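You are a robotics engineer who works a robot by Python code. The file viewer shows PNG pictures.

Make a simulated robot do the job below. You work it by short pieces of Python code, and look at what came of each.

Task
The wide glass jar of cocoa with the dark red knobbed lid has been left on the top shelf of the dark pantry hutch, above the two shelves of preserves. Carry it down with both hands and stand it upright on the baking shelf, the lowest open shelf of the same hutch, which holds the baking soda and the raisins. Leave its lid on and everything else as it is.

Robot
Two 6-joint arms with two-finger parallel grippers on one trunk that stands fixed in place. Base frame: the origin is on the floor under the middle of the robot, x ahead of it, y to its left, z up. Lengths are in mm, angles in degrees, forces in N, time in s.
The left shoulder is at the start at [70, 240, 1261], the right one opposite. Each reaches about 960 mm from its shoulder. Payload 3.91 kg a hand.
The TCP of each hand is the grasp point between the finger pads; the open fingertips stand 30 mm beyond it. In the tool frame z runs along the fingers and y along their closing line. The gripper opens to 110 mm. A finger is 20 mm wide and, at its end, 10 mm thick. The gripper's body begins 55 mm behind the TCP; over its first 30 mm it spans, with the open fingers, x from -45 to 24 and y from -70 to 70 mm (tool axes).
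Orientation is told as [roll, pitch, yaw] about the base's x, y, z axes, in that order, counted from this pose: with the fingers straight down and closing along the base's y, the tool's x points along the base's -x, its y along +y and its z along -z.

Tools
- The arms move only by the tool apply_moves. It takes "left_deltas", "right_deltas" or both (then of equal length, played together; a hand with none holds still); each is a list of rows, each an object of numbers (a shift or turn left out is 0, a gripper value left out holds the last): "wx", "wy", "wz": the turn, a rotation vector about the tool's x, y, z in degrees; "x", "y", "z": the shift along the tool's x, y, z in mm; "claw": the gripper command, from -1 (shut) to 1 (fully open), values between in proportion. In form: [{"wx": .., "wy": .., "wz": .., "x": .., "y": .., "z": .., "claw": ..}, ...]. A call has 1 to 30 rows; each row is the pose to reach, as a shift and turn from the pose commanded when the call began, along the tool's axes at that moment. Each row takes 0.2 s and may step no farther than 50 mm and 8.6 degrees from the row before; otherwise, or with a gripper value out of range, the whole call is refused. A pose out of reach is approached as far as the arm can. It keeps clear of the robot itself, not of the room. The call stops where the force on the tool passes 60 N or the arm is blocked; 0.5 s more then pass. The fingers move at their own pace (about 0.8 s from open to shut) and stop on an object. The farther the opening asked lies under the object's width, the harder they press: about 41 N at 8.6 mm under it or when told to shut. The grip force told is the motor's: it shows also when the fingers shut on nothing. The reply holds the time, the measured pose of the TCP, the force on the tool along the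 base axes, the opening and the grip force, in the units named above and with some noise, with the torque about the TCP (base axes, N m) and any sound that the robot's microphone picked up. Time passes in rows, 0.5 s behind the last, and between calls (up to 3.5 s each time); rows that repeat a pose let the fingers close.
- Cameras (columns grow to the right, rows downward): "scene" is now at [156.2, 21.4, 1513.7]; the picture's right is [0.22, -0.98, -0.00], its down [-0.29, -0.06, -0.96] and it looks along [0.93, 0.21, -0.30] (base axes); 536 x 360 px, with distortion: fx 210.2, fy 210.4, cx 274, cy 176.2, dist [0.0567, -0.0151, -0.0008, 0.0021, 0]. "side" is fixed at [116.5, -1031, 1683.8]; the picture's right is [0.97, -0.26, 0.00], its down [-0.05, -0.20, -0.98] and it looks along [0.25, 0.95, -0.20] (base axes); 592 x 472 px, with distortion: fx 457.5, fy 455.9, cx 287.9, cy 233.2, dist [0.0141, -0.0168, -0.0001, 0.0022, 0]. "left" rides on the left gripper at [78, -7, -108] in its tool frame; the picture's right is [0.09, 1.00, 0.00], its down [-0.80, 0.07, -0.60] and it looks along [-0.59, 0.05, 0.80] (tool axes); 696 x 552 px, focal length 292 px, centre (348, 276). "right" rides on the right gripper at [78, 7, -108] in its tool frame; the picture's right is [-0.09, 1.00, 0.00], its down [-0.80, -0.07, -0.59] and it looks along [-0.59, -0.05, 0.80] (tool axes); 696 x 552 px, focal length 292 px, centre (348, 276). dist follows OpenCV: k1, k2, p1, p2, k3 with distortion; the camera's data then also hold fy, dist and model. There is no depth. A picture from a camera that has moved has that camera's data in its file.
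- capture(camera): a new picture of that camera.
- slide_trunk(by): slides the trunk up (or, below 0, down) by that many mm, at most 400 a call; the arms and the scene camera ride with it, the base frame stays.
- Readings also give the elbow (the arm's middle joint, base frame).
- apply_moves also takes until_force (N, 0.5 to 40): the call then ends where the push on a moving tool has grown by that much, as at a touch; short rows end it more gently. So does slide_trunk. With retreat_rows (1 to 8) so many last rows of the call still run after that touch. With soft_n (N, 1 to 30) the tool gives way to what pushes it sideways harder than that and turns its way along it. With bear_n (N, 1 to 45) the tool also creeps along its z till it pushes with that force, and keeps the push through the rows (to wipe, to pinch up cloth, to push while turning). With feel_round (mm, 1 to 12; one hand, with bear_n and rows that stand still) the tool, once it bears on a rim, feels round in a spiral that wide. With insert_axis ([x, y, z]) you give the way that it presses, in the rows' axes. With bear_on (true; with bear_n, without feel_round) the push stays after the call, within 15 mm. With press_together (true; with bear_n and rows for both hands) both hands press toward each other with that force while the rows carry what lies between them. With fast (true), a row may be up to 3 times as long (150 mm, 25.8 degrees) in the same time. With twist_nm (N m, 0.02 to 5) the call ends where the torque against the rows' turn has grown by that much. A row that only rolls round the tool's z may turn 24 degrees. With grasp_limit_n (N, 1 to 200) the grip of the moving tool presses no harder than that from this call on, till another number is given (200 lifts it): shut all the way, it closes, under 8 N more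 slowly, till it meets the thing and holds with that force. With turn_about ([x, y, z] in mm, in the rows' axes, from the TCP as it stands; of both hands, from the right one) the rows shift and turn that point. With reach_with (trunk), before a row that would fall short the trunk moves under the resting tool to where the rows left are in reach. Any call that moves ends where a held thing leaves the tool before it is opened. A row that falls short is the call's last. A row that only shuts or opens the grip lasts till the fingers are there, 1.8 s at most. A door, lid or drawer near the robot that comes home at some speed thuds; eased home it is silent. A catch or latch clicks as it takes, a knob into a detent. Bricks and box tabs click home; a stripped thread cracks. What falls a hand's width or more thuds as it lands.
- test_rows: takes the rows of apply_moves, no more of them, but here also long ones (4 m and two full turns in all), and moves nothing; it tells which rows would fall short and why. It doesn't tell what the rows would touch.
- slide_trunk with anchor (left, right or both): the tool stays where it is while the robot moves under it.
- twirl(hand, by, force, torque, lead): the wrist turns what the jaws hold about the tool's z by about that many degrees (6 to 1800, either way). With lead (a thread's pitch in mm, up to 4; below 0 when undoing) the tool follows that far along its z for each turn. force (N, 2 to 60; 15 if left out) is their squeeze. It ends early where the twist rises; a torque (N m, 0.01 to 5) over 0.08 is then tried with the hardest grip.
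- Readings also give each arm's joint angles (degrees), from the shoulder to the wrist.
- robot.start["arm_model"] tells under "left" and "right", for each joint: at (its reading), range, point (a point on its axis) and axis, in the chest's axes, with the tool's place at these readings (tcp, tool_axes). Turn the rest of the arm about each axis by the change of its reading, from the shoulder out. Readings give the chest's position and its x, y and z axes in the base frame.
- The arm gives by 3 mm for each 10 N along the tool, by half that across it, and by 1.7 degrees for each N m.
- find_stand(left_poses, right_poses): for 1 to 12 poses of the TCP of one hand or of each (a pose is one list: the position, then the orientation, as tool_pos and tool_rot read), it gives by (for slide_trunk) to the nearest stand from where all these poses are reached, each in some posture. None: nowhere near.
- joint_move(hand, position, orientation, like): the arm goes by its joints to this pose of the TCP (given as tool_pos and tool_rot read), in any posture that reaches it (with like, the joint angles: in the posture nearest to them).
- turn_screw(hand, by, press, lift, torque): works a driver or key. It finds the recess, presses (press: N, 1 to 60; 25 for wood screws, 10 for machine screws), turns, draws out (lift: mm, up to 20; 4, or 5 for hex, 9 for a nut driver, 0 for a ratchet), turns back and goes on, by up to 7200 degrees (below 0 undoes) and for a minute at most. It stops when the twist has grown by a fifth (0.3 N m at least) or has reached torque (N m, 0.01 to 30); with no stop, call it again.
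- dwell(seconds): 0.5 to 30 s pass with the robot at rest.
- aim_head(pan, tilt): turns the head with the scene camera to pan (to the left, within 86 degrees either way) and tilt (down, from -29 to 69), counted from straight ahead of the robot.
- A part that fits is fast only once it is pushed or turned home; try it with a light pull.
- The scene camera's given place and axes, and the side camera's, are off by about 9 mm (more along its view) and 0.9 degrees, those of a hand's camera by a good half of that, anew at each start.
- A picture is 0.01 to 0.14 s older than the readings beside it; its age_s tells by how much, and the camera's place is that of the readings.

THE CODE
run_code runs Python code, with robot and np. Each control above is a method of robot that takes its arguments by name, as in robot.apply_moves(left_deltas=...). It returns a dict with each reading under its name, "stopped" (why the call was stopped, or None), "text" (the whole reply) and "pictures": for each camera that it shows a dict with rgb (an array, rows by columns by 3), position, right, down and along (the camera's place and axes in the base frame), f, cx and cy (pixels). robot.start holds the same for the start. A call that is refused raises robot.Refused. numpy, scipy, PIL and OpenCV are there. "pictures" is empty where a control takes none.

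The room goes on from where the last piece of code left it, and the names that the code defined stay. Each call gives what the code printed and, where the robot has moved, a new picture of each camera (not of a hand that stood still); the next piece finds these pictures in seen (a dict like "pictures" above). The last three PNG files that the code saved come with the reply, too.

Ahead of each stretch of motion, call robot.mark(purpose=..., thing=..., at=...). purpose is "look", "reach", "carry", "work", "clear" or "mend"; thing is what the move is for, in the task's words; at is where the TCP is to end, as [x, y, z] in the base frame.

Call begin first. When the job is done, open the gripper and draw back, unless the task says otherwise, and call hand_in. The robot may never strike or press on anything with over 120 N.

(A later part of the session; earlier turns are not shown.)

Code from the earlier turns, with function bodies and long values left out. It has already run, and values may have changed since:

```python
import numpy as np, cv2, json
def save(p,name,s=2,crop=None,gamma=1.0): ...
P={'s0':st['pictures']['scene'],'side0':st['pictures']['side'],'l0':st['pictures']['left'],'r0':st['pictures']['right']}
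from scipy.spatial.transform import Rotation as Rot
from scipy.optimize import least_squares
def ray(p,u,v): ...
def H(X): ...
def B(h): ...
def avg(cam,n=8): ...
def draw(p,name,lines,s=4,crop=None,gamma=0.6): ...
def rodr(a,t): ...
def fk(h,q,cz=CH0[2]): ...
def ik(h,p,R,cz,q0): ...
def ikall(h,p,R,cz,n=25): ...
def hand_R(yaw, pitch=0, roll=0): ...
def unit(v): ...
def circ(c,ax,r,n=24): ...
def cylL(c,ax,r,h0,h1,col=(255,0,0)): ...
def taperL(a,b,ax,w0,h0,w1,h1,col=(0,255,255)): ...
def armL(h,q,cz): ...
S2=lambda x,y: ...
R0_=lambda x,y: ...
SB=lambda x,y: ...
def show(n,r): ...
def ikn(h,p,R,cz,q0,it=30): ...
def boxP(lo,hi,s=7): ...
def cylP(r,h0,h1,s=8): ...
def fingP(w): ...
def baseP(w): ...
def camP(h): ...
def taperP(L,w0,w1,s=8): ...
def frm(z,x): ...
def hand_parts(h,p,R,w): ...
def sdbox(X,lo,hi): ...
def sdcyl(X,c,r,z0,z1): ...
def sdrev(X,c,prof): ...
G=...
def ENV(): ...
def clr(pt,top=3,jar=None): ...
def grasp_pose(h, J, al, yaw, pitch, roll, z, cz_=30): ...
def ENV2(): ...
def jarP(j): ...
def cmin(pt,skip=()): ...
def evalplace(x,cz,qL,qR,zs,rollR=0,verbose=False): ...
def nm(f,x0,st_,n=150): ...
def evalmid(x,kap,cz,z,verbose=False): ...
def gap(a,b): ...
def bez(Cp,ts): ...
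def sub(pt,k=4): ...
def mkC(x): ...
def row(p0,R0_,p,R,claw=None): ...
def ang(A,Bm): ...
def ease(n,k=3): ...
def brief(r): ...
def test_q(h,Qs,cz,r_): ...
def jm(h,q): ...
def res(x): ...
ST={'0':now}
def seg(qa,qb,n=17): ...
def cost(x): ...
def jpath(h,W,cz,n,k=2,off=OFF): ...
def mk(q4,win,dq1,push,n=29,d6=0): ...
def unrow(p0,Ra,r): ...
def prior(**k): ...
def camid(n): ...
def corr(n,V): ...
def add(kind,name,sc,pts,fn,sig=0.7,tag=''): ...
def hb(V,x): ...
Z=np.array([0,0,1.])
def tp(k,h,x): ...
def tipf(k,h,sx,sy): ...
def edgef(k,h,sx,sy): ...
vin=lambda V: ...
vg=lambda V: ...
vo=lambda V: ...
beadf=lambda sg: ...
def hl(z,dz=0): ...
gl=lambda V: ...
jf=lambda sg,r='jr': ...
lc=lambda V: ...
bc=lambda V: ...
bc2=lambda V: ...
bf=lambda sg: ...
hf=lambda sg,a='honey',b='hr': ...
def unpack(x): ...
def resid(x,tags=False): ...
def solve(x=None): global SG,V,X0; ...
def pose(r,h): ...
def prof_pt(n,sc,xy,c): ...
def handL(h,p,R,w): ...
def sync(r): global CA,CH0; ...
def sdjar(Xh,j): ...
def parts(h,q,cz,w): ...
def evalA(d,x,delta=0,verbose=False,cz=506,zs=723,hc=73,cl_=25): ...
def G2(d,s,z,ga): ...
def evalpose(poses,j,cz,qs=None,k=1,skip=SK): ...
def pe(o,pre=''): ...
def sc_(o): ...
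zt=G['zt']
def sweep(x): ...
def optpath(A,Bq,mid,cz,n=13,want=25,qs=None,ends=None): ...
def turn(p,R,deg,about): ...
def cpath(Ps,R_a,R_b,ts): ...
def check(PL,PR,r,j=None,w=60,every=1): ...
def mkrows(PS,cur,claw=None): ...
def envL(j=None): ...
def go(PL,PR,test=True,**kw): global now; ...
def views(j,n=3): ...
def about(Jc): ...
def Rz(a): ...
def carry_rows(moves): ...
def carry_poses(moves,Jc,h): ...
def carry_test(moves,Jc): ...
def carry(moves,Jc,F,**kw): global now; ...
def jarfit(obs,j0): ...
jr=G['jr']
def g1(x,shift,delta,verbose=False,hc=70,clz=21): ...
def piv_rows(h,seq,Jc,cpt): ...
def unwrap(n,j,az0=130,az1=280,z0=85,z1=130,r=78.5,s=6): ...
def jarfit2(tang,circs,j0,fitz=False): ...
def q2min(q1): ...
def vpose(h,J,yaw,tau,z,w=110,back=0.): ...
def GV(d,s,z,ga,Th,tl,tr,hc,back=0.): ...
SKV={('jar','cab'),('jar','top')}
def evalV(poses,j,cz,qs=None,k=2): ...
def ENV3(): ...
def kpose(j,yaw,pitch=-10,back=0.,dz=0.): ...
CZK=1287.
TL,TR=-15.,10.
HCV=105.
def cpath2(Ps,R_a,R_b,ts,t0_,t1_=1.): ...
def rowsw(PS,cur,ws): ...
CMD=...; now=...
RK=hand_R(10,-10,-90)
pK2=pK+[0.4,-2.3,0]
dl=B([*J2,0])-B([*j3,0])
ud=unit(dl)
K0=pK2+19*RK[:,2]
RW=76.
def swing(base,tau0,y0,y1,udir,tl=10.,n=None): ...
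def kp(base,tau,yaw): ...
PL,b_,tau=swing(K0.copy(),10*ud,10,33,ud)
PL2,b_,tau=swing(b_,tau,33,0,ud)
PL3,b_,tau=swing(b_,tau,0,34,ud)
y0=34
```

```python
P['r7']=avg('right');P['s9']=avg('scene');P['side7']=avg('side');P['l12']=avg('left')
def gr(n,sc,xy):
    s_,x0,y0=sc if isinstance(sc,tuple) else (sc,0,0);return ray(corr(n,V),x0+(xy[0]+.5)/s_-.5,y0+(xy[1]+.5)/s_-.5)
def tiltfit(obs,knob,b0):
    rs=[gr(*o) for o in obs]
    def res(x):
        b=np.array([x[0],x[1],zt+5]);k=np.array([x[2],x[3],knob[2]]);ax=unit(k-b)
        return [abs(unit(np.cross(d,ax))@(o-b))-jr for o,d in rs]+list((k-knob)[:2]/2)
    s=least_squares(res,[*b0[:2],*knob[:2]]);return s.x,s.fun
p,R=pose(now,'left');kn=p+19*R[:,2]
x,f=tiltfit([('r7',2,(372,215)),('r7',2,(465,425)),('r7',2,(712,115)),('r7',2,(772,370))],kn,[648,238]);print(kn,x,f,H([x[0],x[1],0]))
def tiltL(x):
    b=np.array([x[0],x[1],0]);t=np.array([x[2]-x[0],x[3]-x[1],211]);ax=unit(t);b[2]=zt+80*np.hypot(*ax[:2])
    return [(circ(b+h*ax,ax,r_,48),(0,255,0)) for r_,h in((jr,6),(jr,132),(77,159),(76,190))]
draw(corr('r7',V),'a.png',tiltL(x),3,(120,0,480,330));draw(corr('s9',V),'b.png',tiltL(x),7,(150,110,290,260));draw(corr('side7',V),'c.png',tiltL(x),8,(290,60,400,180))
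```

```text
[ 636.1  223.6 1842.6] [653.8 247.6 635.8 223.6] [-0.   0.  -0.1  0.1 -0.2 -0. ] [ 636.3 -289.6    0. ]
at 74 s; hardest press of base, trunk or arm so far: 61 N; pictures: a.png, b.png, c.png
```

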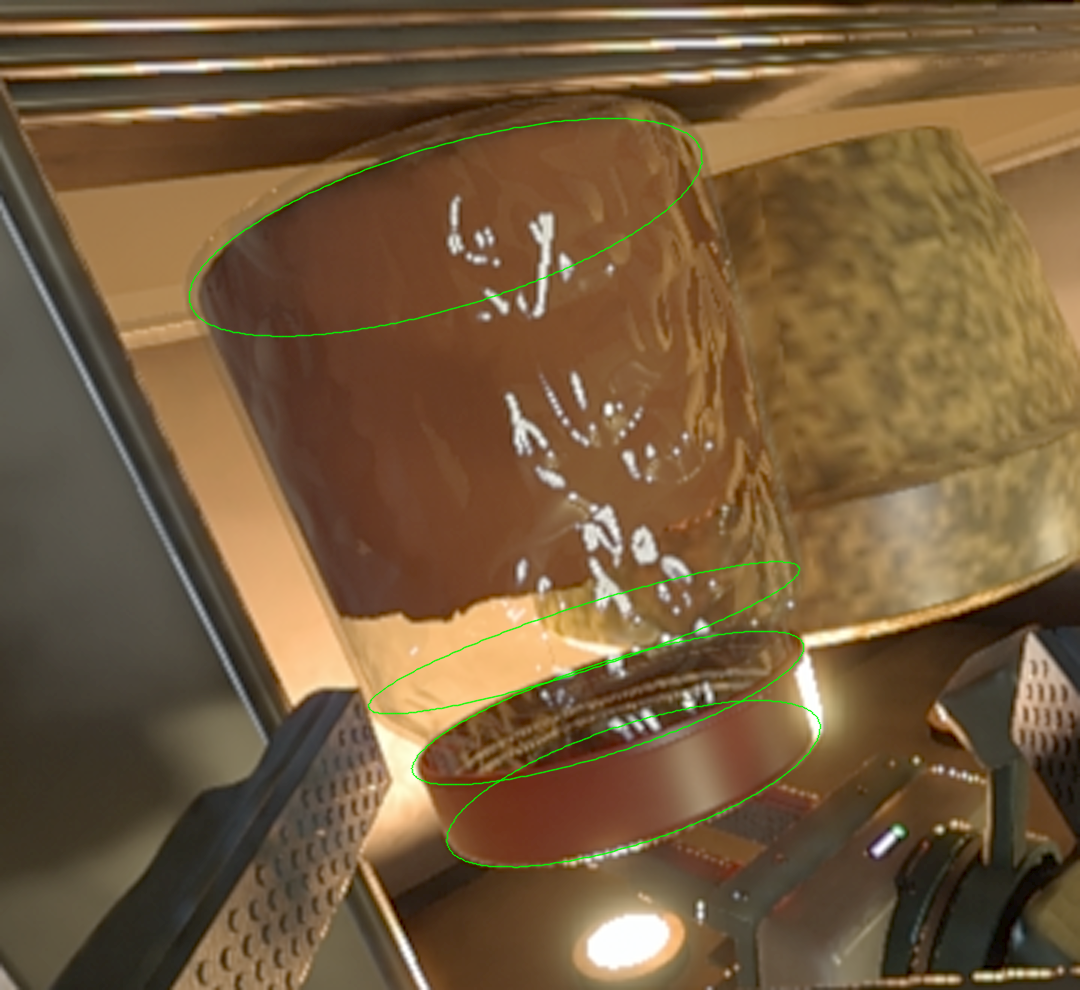

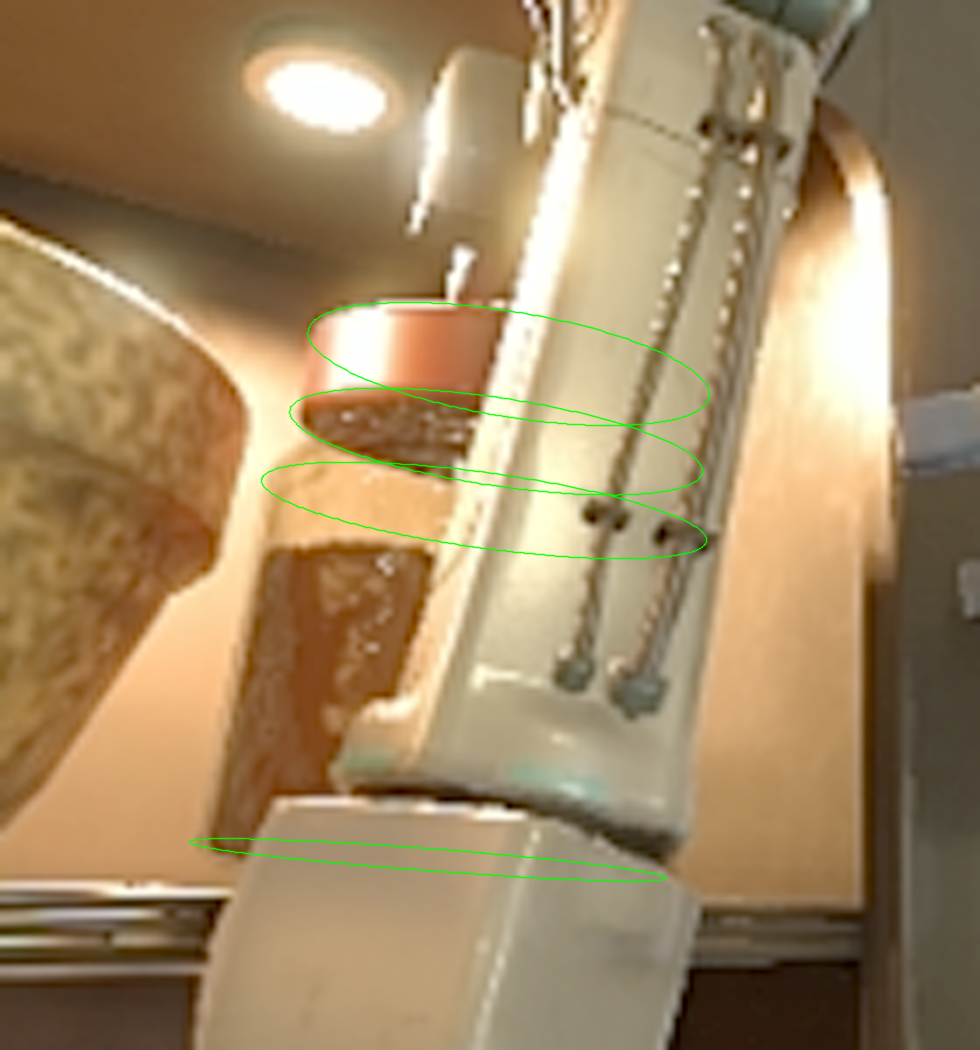

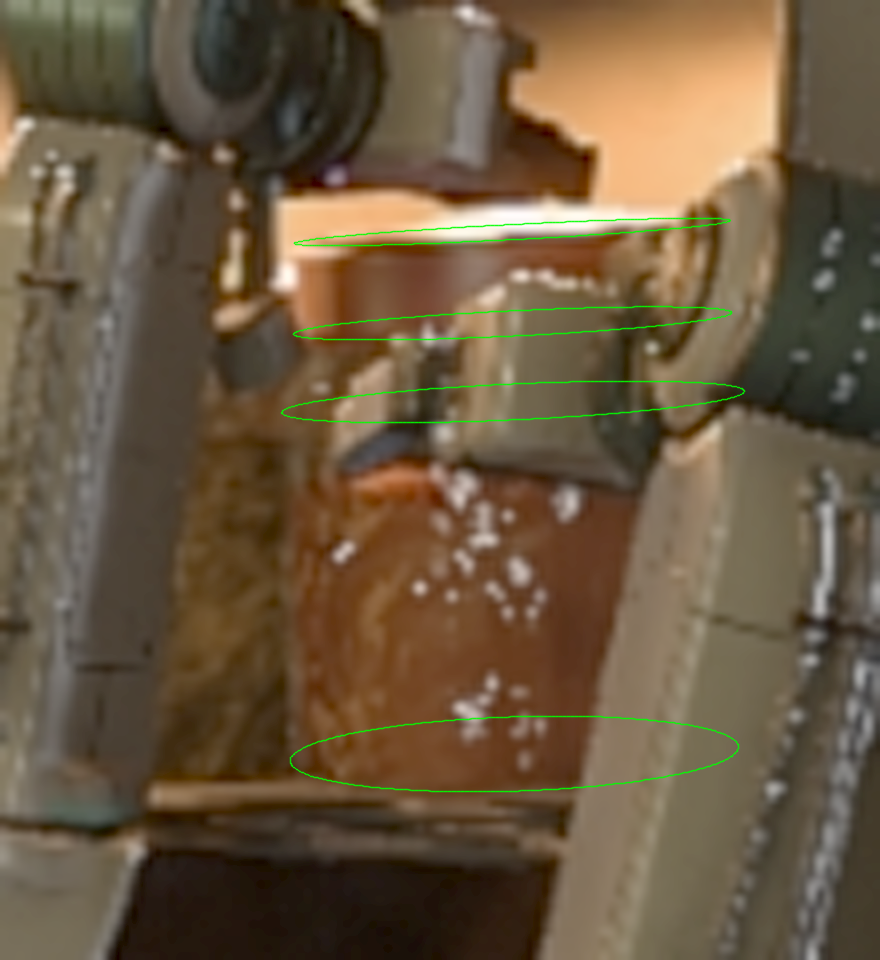

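```python
kcur=b_+tau
b_=np.array([653,241.,K0[2]]);tau=kcur-b_
Jt=B([577,-267,K0[2]]);u2=unit(Jt-b_);print(tau,np.linalg.norm(Jt-b_))
def swing2(cur,base,y0,y1,udir,tl,rw):
    sg=np.sign(y1-y0);tau=sg*tl*np.cross(Z,udir);n=int(np.ceil(abs(y1-y0)/4))+1
    p1,R1_=kp(base,tau,y0);pm,_=kp(base,0*tau,y0);m=max(2,int(np.linalg.norm(p1-cur[0])/8))
    out=cpath([cur[0],2*pm-(cur[0]+p1)/2,p1],cur[1],R1_,np.linspace(0,1,m+1)[1:])
    for t in ease(n,1): out.append(kp(base+udir*rw*np.radians(abs(y1-y0))*t,tau,y0+(y1-y0)*t))
    return out,base+udir*rw*np.radians(abs(y1-y0)),tau
PL,b_,tau=swing2(CMD['left'],b_,34,-9,u2,15,76);y0=-9;print(H(b_),tau)
check(PL,[CMD['right']]*len(PL),now,w=36,every=4)
print('lid to bowl',np.linalg.norm(H(b_+tau)[:2]-G['bowl'])-176-77.5)
go(PL,None)
views(H(b_)*[1,1,0]+[0,0,zt],5);draw(corr('sx',V),'c.png',envL(H(b_)*[1,1,0]+[0,0,zt]),7,(130,110,290,260))
```

```text
[-15.6 -26.7   0. ] 60.28891846846356
[ 579.9 -268.4 1835. ] [-4.9 14.2 -0. ]
0 L [(49.4, 'body', 'corner'), (68.6, 'body', 'stileR')] R [(64.1, 'fing', 'stileR'), (102.9, 'body', 'stileR')] (67.6, 'cam', 'fing') jm 11.3 16.1 q4 60 0.0
4 L [(48.9, 'fing', 'bowl'), (54.2, 'body', 'bowl')] R [(64.1, 'fing', 'stileR'), (102.9, 'body', 'stileR')] (88.3, 'cam', 'fing') jm 13.9 16.1 q4 60 0.0
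8 L [(38.0, 'body', 'bowl'), (49.0, 'fing', 'bowl')] R [(64.1, 'fing', 'stileR'), (102.9, 'body', 'stileR')] (126.3, 'cam', 'fing') jm 14.6 16.1 q4 60 0.0
12 L [(21.9, 'body', 'bowl'), (32.3, 'fore', 'top')] R [(64.1, 'fing', 'stileR'), (102.9, 'body', 'stileR')] (144.8, 'body', 'fing') jm 10.6 16.1 q4 60 0.0
16 L [(10.0, 'fore', 'top'), (11.0, 'body', 'bowl')] R [(64.1, 'fing', 'stileR'), (102.9, 'body', 'stileR')] (163.0, 'body', 'fing') jm 8.7 16.1 q4 60 0.0
lid to bowl 3.3591419596201604
stopped: None t 77.8 chest [6.4, -3.1, 1286.8]
left [577.8, 230.3, 1843.7] [-24.5, -81.8, 15.2] F [6.6, -9.7, 12.4] M [-0.61, -0.24, 0.06] w 34.9 q [120.2, 2.8, 0.0, 67.8, 12.2, -105.4, 3.9]
right [578.8, 17.9, 1738.4] [48.5, -80.0, 36.8] F [-0.8, 1.1, 0.8] M [0.01, 0.0, -0.01] w 108.5 q [106.0, -7.2, 0.0, 60.6, 78.1, -92.1, -5.7]
left joints allow a turn about the tool's z of : [170.0, -170.0]
hardest press of base, trunk or arm so far : 61 N
stops so far : 1
left measured - planned [ 2.2 -9.5  3.7] 1.1
right measured - planned [ 0.5 -6.3 -0.3] 0.3
at 78 s; hardest press of base, trunk or arm so far: 61 N; pictures: scene, right, left, side, a.png, b.png, c.png
```

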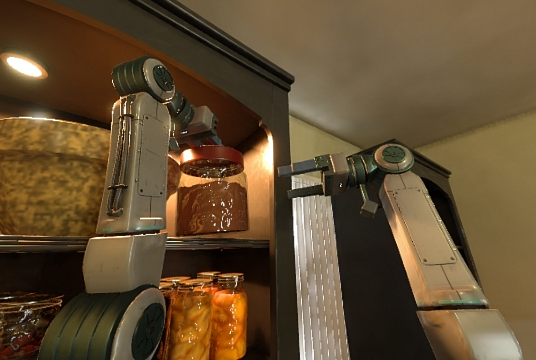

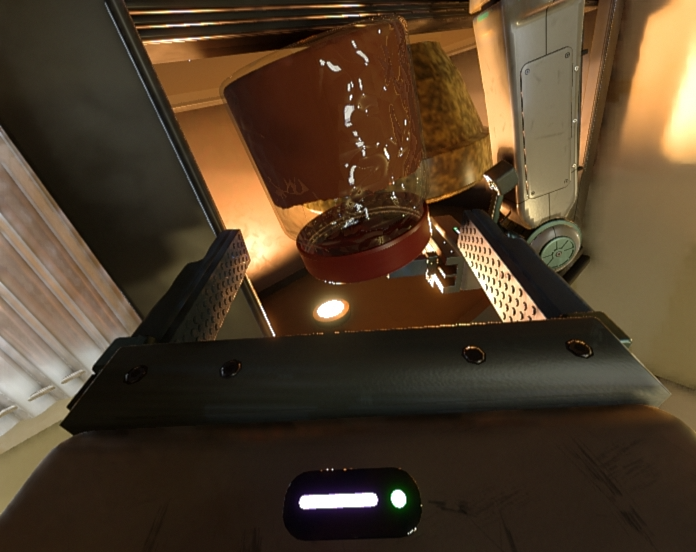

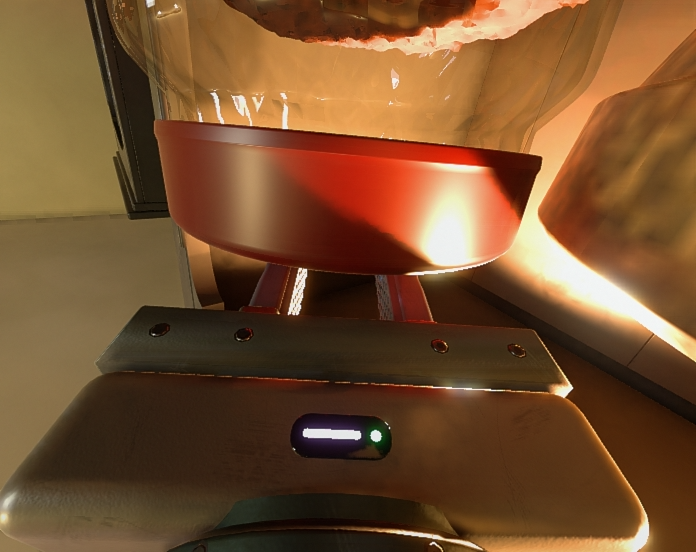

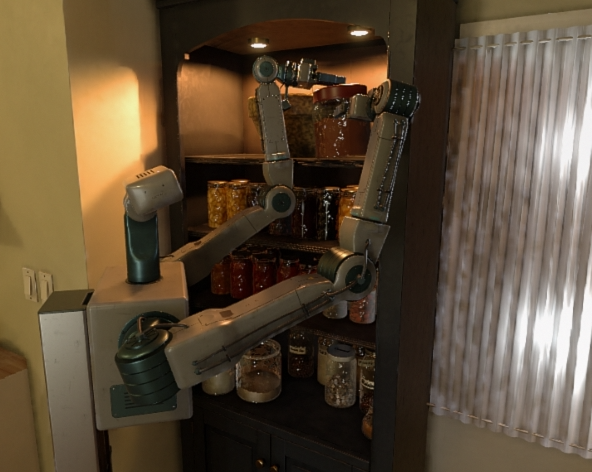

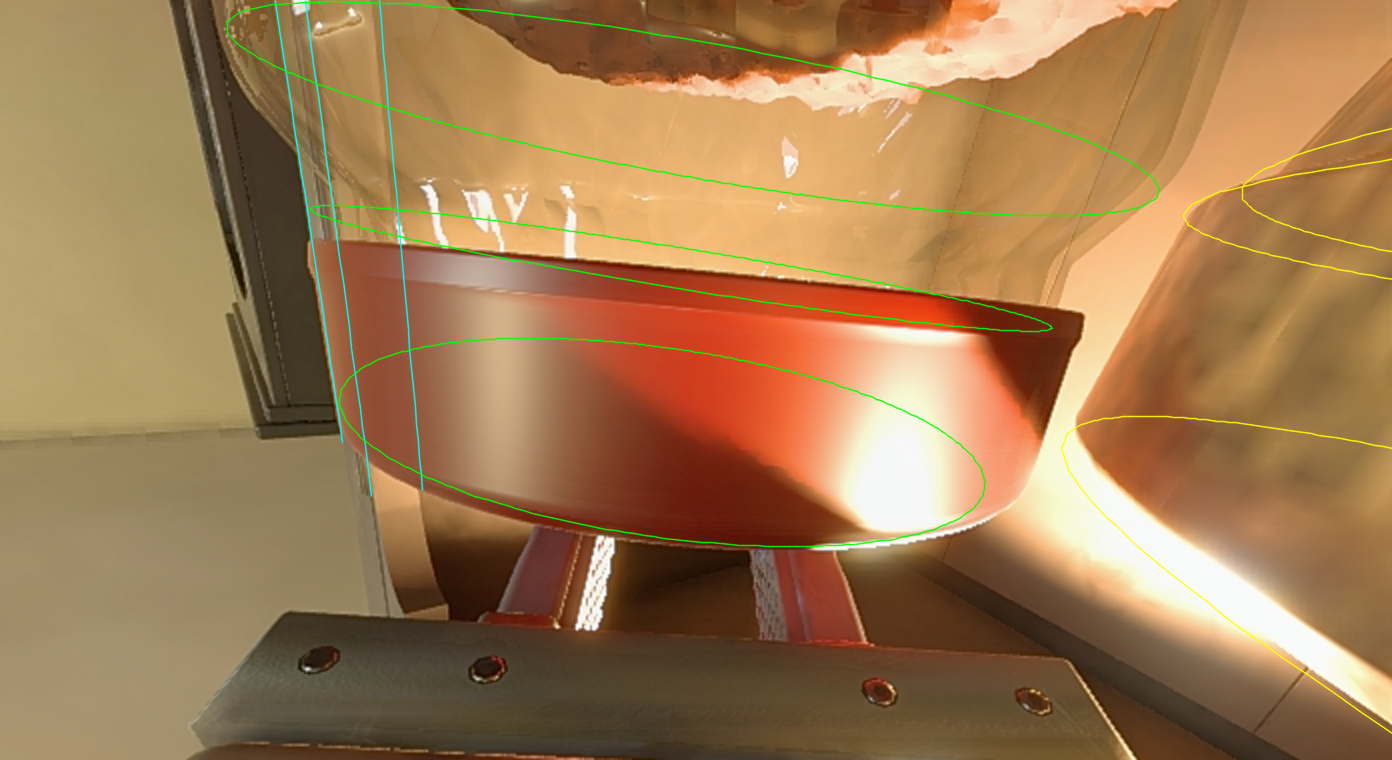

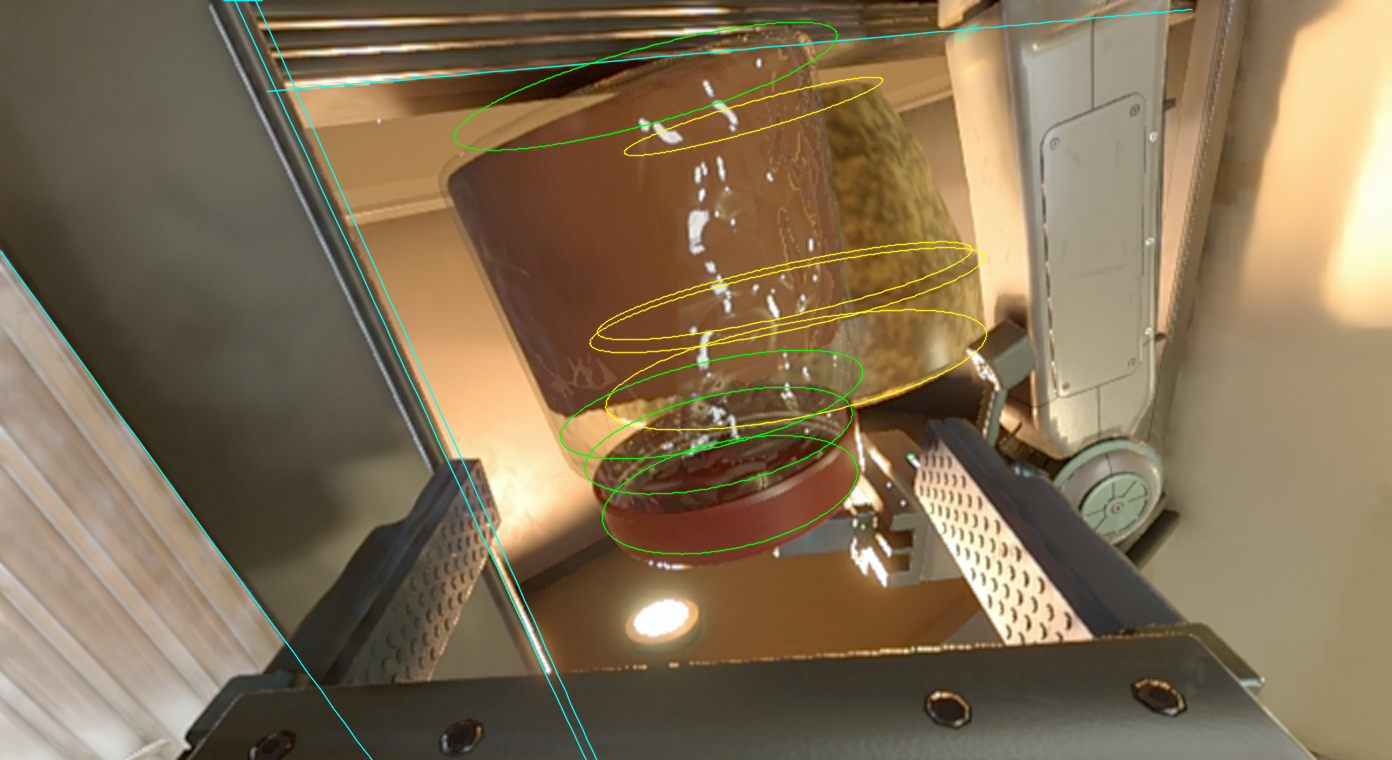

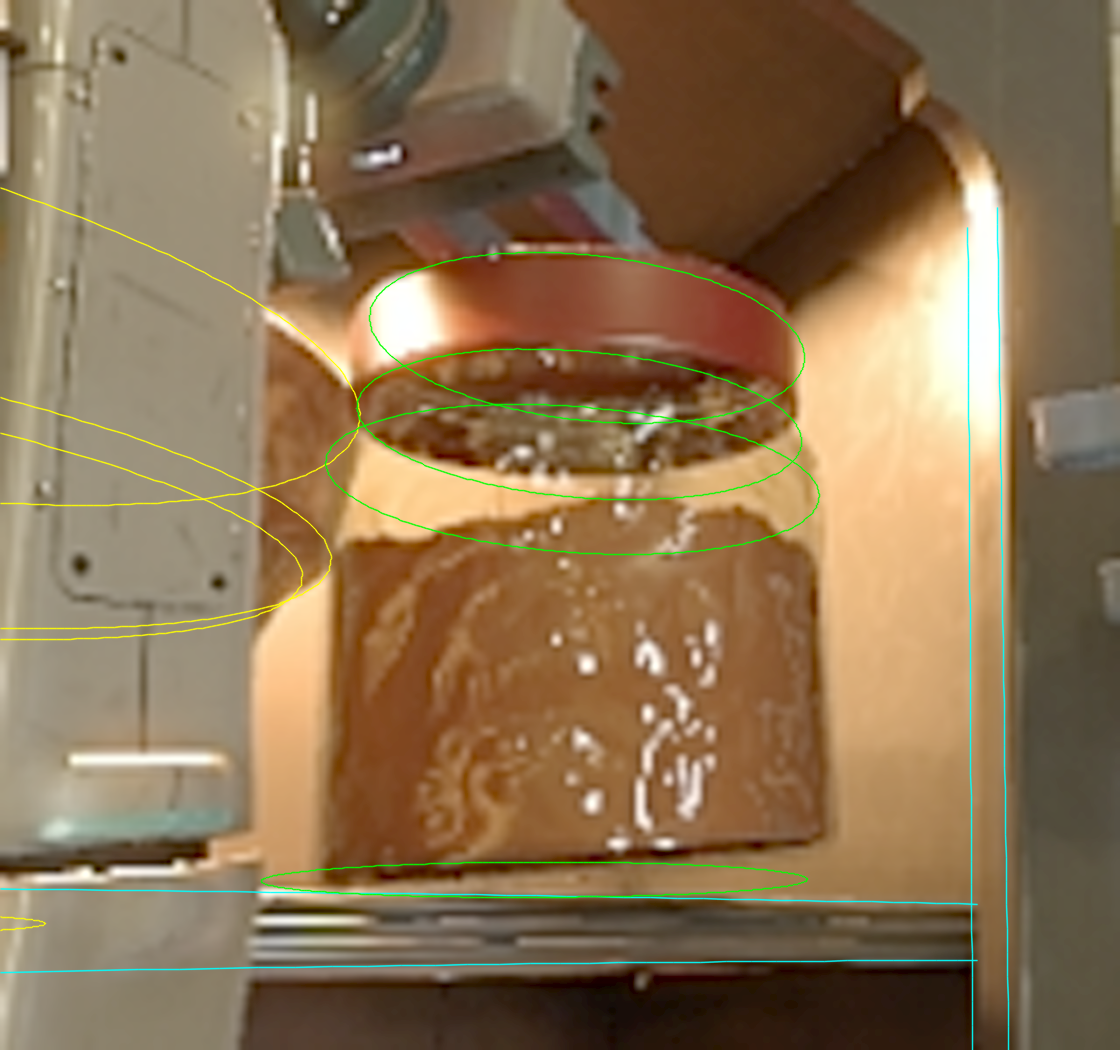

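```python
views(np.array([577,-282,zt]))
brief(now)
print(CMD['left'][0], b_, tau)
draw(corr('sx',V),'c.png',[],2,None,0.7)
print(G)
```

```text
stopped: None t 77.8 chest [6.4, -3.1, 1286.8]
left [577.8, 230.3, 1843.7] [-24.5, -81.8, 15.2] F [6.6, -9.7, 12.4] M [-0.61, -0.24, 0.06] w 34.9 q [120.2, 2.8, 0.0, 67.8, 12.2, -105.4, 3.9]
right [578.8, 17.9, 1738.4] [48.5, -80.0, 36.8] F [-0.8, 1.1, 0.8] M [0.01, 0.0, -0.01] w 108.5 q [106.0, -7.2, 0.0, 60.6, 78.1, -92.1, -5.7]
left joints allow a turn about the tool's z of : [170.0, -170.0]
hardest press of base, trunk or arm so far : 61 N
stops so far : 1
[ 575.6  239.8 1840. ] [ 599.1  222.5 1835. ] [-4.9 14.2 -0. ]
{'df': np.float64(528.2025076256235), 'ds': np.float64(549.0179028308416), 'sR': -413.5, 'sW': -463, 'zt': np.float64(1625.2241714257516), 'z3': 1364, 'z2': 1102, 'zb': 723, 'bowl': array([740., -49.]), 'bprof': [(103, 1625), (164, 1750), (173, 1757), (176, 1816)], 'jar': array([ 699.5, -369.7]), 'jr': np.float64(81.84921413427783), 'honey': array([ 661.7, -393. ]), 'honeyr': 57}
at 78 s; hardest press of base, trunk or arm so far: 61 N; pictures: a.png, b.png, c.png
```

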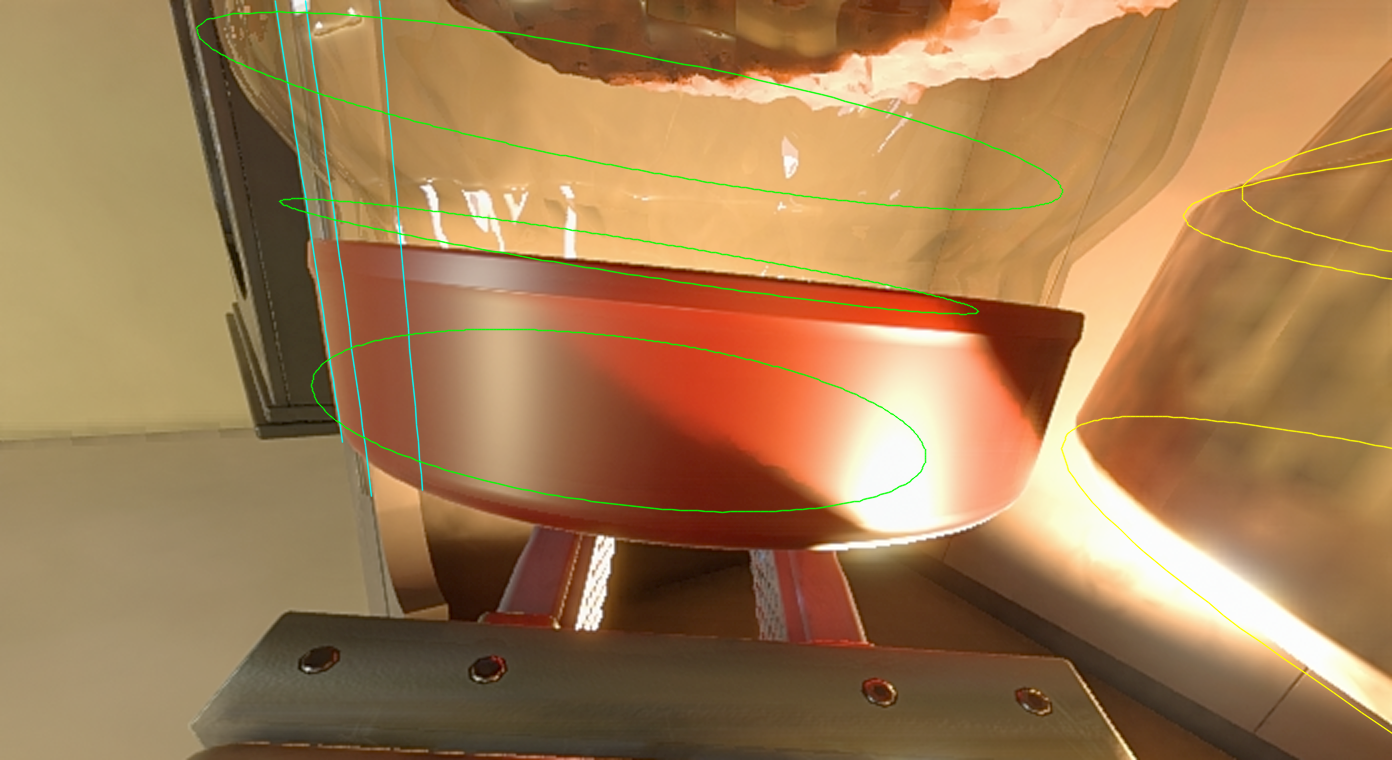

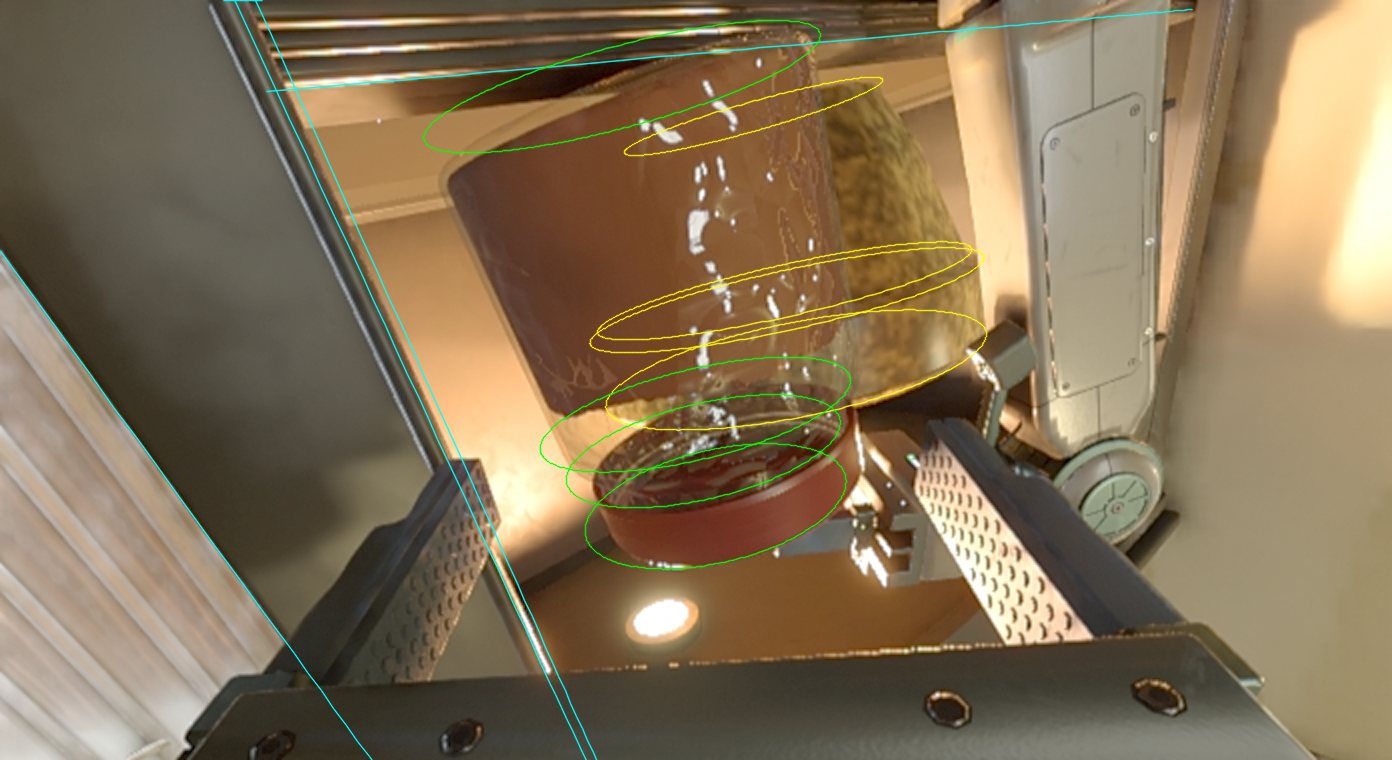

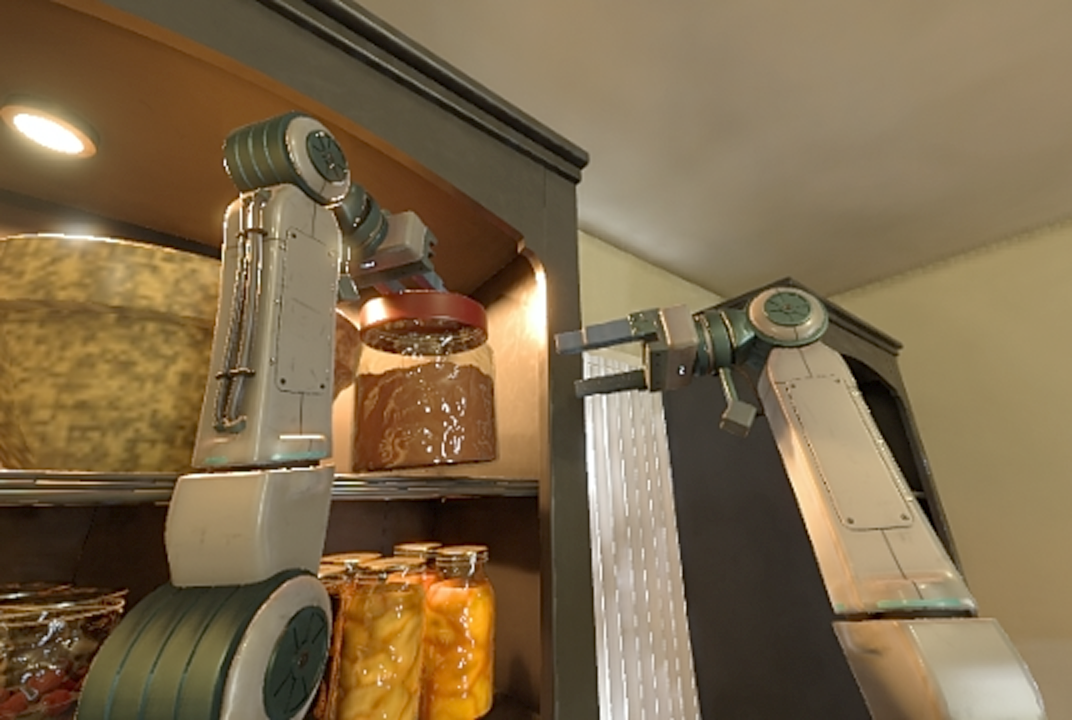

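```python
pL,RL=pose(now,'left');knob=pL+19*RL[:,2];print(knob)
obs=[('rx',2,(443,195)),('rx',2,(555,435)),('rx',2,(822,80)),('rx',2,(850,330))]
x,f=tiltfit(obs,knob,np.array([607,211.]));print(x,f,H([x[0],x[1],0]),H([x[2],x[3],0]))
draw(corr('rx',V),'b.png',tiltL(x),4,(200,0,460,300),0.6)
draw(corr('sx',V),'c.png',tiltL(x),8,(150,120,290,260),0.6)
save(P['rx'],'a.png',4,(200,0,460,300),0.6)
```

```text
[ 596.4  227.2 1841.2]
[608.8 212.4 597.1 228.3] [ 0.4 -1.   0.6 -1.3  0.4  0.6] [ 579.7 -282.5    0. ] [ 582.7 -262.9    0. ]
at 78 s; hardest press of base, trunk or arm so far: 61 N; pictures: b.png, c.png, a.png
```

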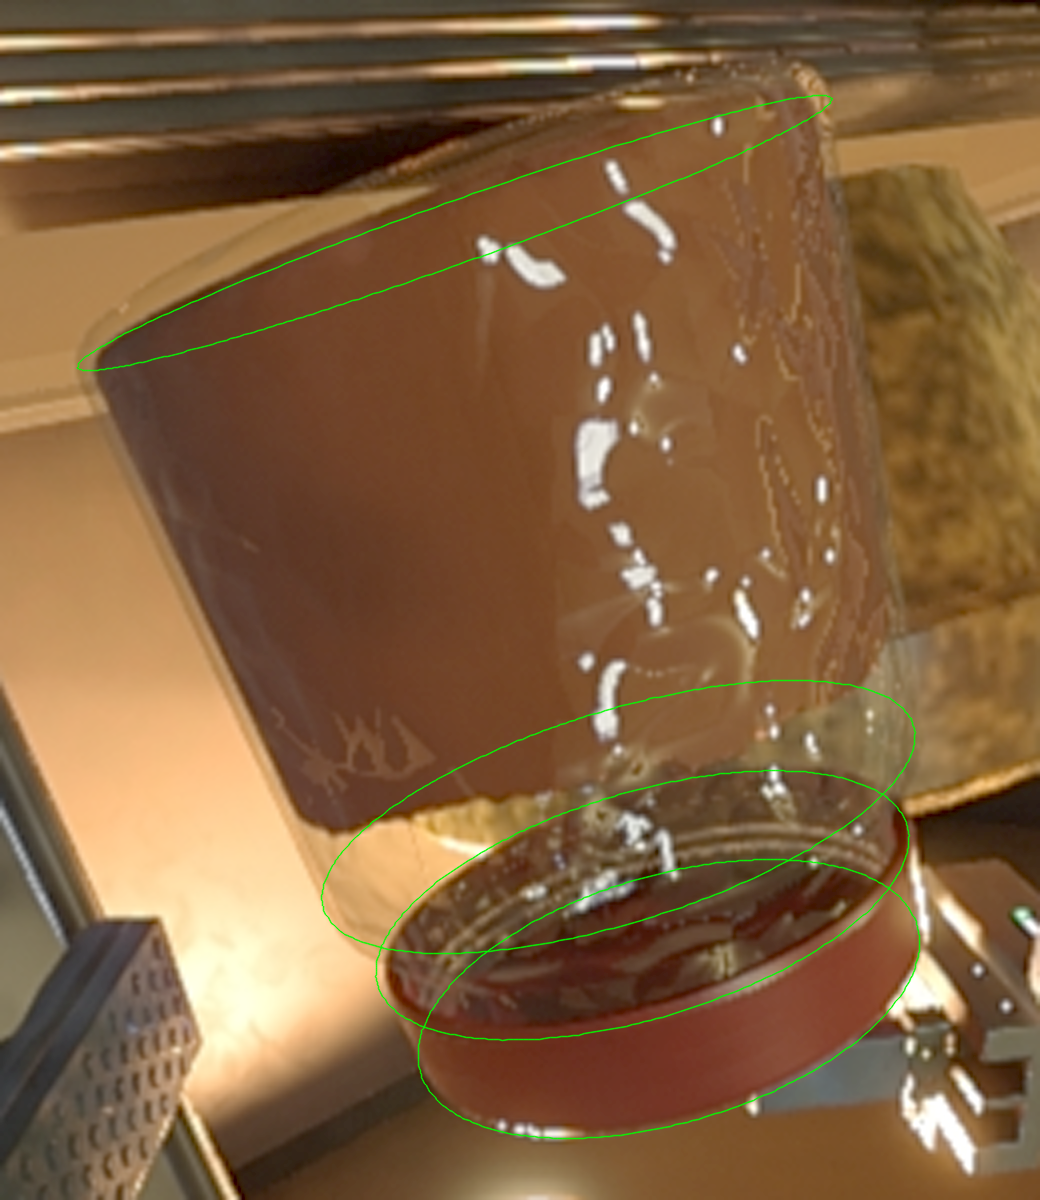

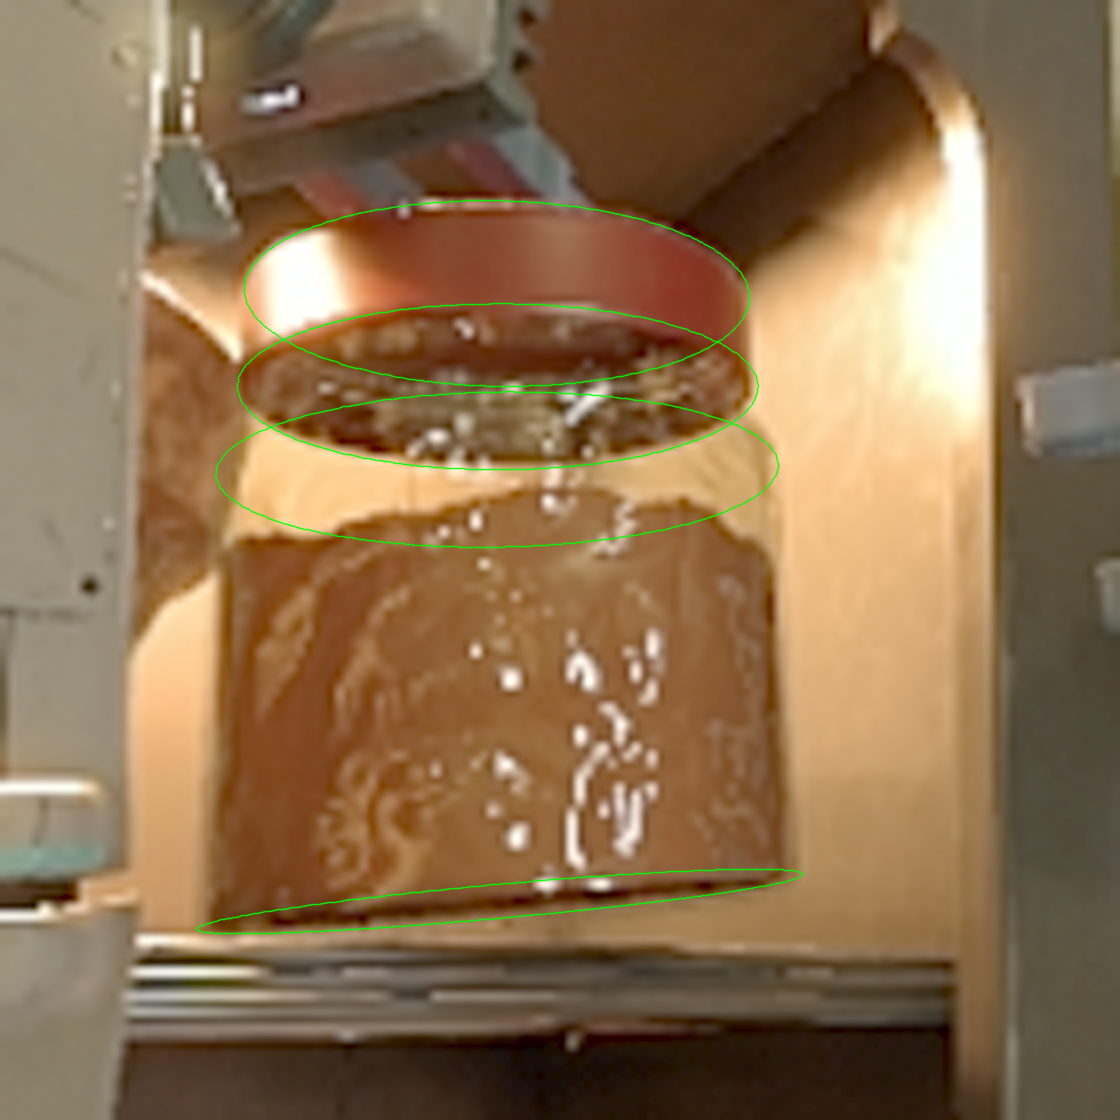

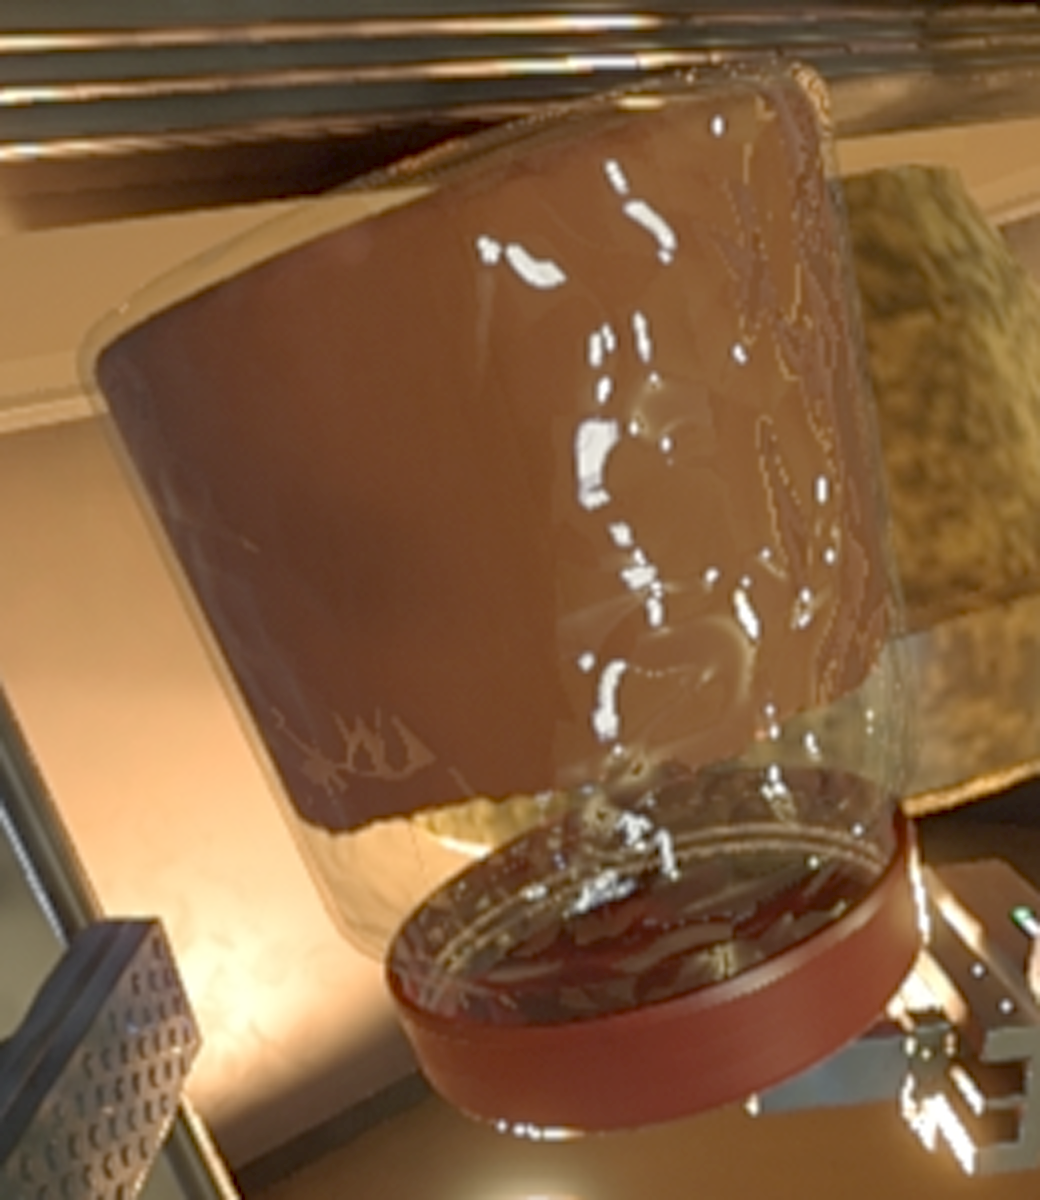

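```python
print(SKV)
cz=now['chest position'][2]
for s_ in(-283,-275,-265):
  for ga,Th in((3,82),(0,82),(-3,82),(-6,82),(-9,82),(-12,82)):
    j=np.array([579.7,s_,zt]);e=evalV(GV(*j,ga,Th,TL,TR,HCV),j,cz);print(s_,ga,Th,e['c'],round(e['m'],1),round(e['e'],1),e['a'].round(),e['b'].round())
```

```text
{('jar', 'cab'), ('jar', 'top')}
-283 3 82 ((21.56793769894159, 'elbow', 'sh3'), (-0.1290928232162969, 'body', 'stileR'), (28.405139876348795, 'jar', 'bowl')) 7.4 0.0 [  96.   -8.    0.  110.  -10. -106.  -15.] [110. -15.   0.  48.  72. -85. -13.]
-283 0 82 ((5.813132169496839, 'elbow', 'sh3'), (3.4328986654411624, 'fing', 'stileR'), (28.405139876348795, 'jar', 'bowl')) 6.8 0.0 [  97.   -5.    0.  111.   -4. -107.  -13.] [109. -15.   0.  52.  68. -85.  -9.]
-283 -3 82 ((-6.996698842663136, 'elbow', 'sh3'), (9.35200045912105, 'fing', 'stileR'), (28.405139876348795, 'jar', 'bowl')) 6.1 0.0 [  97.   -2.    0.  111.    2. -107.  -10.] [108. -16.   0.  55.  65. -85.  -6.]
-283 -6 82 ((-7.847344954579967, 'elbow', 'sh3'), (15.834177616473072, 'fing', 'stileR'), (28.405139876348795, 'jar', 'bowl')) 5.4 0.0 [  96.    0.    0.  111.    8. -107.   -8.] [107. -17.   0.  59.  61. -85.  -3.]
-283 -9 82 ((-9.495465391858033, 'elbow', 'sh3'), (20.790051646529008, 'fing', 'stileR'), (28.405139876348795, 'jar', 'bowl')) 4.5 0.0 [  96.    3.    0.  110.   13. -106.   -6.] [107. -18.   0.  61.  57. -85.  -0.]
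-283 -12 82 ((-11.87428126683426, 'elbow', 'sh3'), (26.666968407658185, 'fing', 'stileR'), (28.405139876348795, 'jar', 'bowl')) 3.6 0.0 [  96.    6.    0.  110.   19. -105.   -4.] [106. -18.   0.  64.  53. -86.   2.]
-275 3 82 ((16.13495358958403, 'elbow', 'sh3'), (-0.12899225579360518, 'body', 'stileR'), (21.801411963424496, 'jar', 'bowl')) 6.8 0.0 [  97.   -7.    0.  111.   -9. -108.  -15.] [110. -15.   0.  49.  72. -85. -12.]
-275 0 82 ((0.42218849276810033, 'elbow', 'sh3'), (7.38360729454864, 'body', 'stileR'), (21.801411963424496, 'jar', 'bowl')) 6.2 0.0 [  97.   -4.    0.  111.   -3. -108.  -12.] [109. -16.   0.  53.  68. -85.  -8.]
-275 -3 82 ((-7.012980676484062, 'elbow', 'sh3'), (15.115354741080475, 'body', 'stileR'), (21.801411963424496, 'jar', 'bowl')) 5.5 0.0 [  97.   -1.    0.  111.    3. -108.  -10.] [108. -17.   0.  56.  64. -85.  -5.]
-275 -6 82 ((-10.016967740645896, 'elbow', 'sh3'), (22.02185434980201, 'fing', 'stileR'), (21.801411963424496, 'jar', 'bowl')) 4.7 0.0 [  97.    2.    0.  111.    9. -108.   -7.] [107. -17.   0.  59.  60. -85.  -2.]
-275 -9 82 ((-8.420080061978297, 'elbow', 'sh3'), (28.134257402072627, 'fing', 'stileR'), (21.801411963424496, 'jar', 'bowl')) 3.8 0.0 [  97.    4.    0.  111.   15. -107.   -5.] [107. -18.   0.  62.  56. -86.   0.]
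-275 -12 82 ((-9.354502973694707, 'elbow', 'sh3'), (33.52657510279448, 'fing', 'stileR'), (21.801411963424496, 'jar', 'bowl')) 2.9 0.0 [  96.    7.    0.  110.   20. -105.   -3.] [106. -19.   0.  64.  52. -86.   3.]
-265 3 82 ((9.295650571325549, 'elbow', 'sh3'), (7.949201437774568, 'body', 'stileR'), (13.698999421396017, 'jar', 'bowl')) 6.0 0.0 [  97.   -6.    0.  112.   -8. -109.  -15.] [109. -16.   0.  50.  71. -85. -11.]
-265 0 82 ((-5.134773035050898, 'elbow', 'sh3'), (13.986670283842756, 'body', 'stileR'), (13.698999421396017, 'jar', 'bowl')) 5.3 0.0 [  97.   -3.    0.  112.   -2. -109.  -12.] [108. -17.   0.  54.  67. -85.  -7.]
-265 -3 82 ((-9.969797364914484, 'elbow', 'sh3'), (20.848264245022737, 'body', 'stileR'), (13.698999421396017, 'jar', 'bowl')) 4.6 0.0 [  97.    0.    0.  112.    4. -109.   -9.] [108. -18.   0.  57.  63. -85.  -4.]
-265 -6 82 ((-11.22841147829422, 'elbow', 'sh3'), (28.295448943886015, 'body', 'stileR'), (13.698999421396017, 'jar', 'bowl')) 3.8 0.0 [  97.    3.    0.  112.   10. -109.   -7.] [107. -18.   0.  60.  59. -85.  -1.]
-265 -9 82 ((-12.243905360418012, 'elbow', 'sh3'), (35.95235770154871, 'body', 'stileR'), (13.698999421396017, 'jar', 'bowl')) 3.0 0.0 [  97.    6.    0.  111.   16. -108.   -4.] [107. -19.   0.  63.  55. -86.   1.]
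-265 -12 82 ((-13.002062256736508, 'elbow', 'jars3'), (42.66329129604245, 'fing', 'stileR'), (13.698999421396017, 'jar', 'bowl')) 2.0 0.0 [  97.    8.    0.  111.   22. -106.   -2.] [106. -20.   0.  65.  51. -86.   3.]
at 78 s; hardest press of base, trunk or arm so far: 61 N; pictures: none, as the robot has not moved
```

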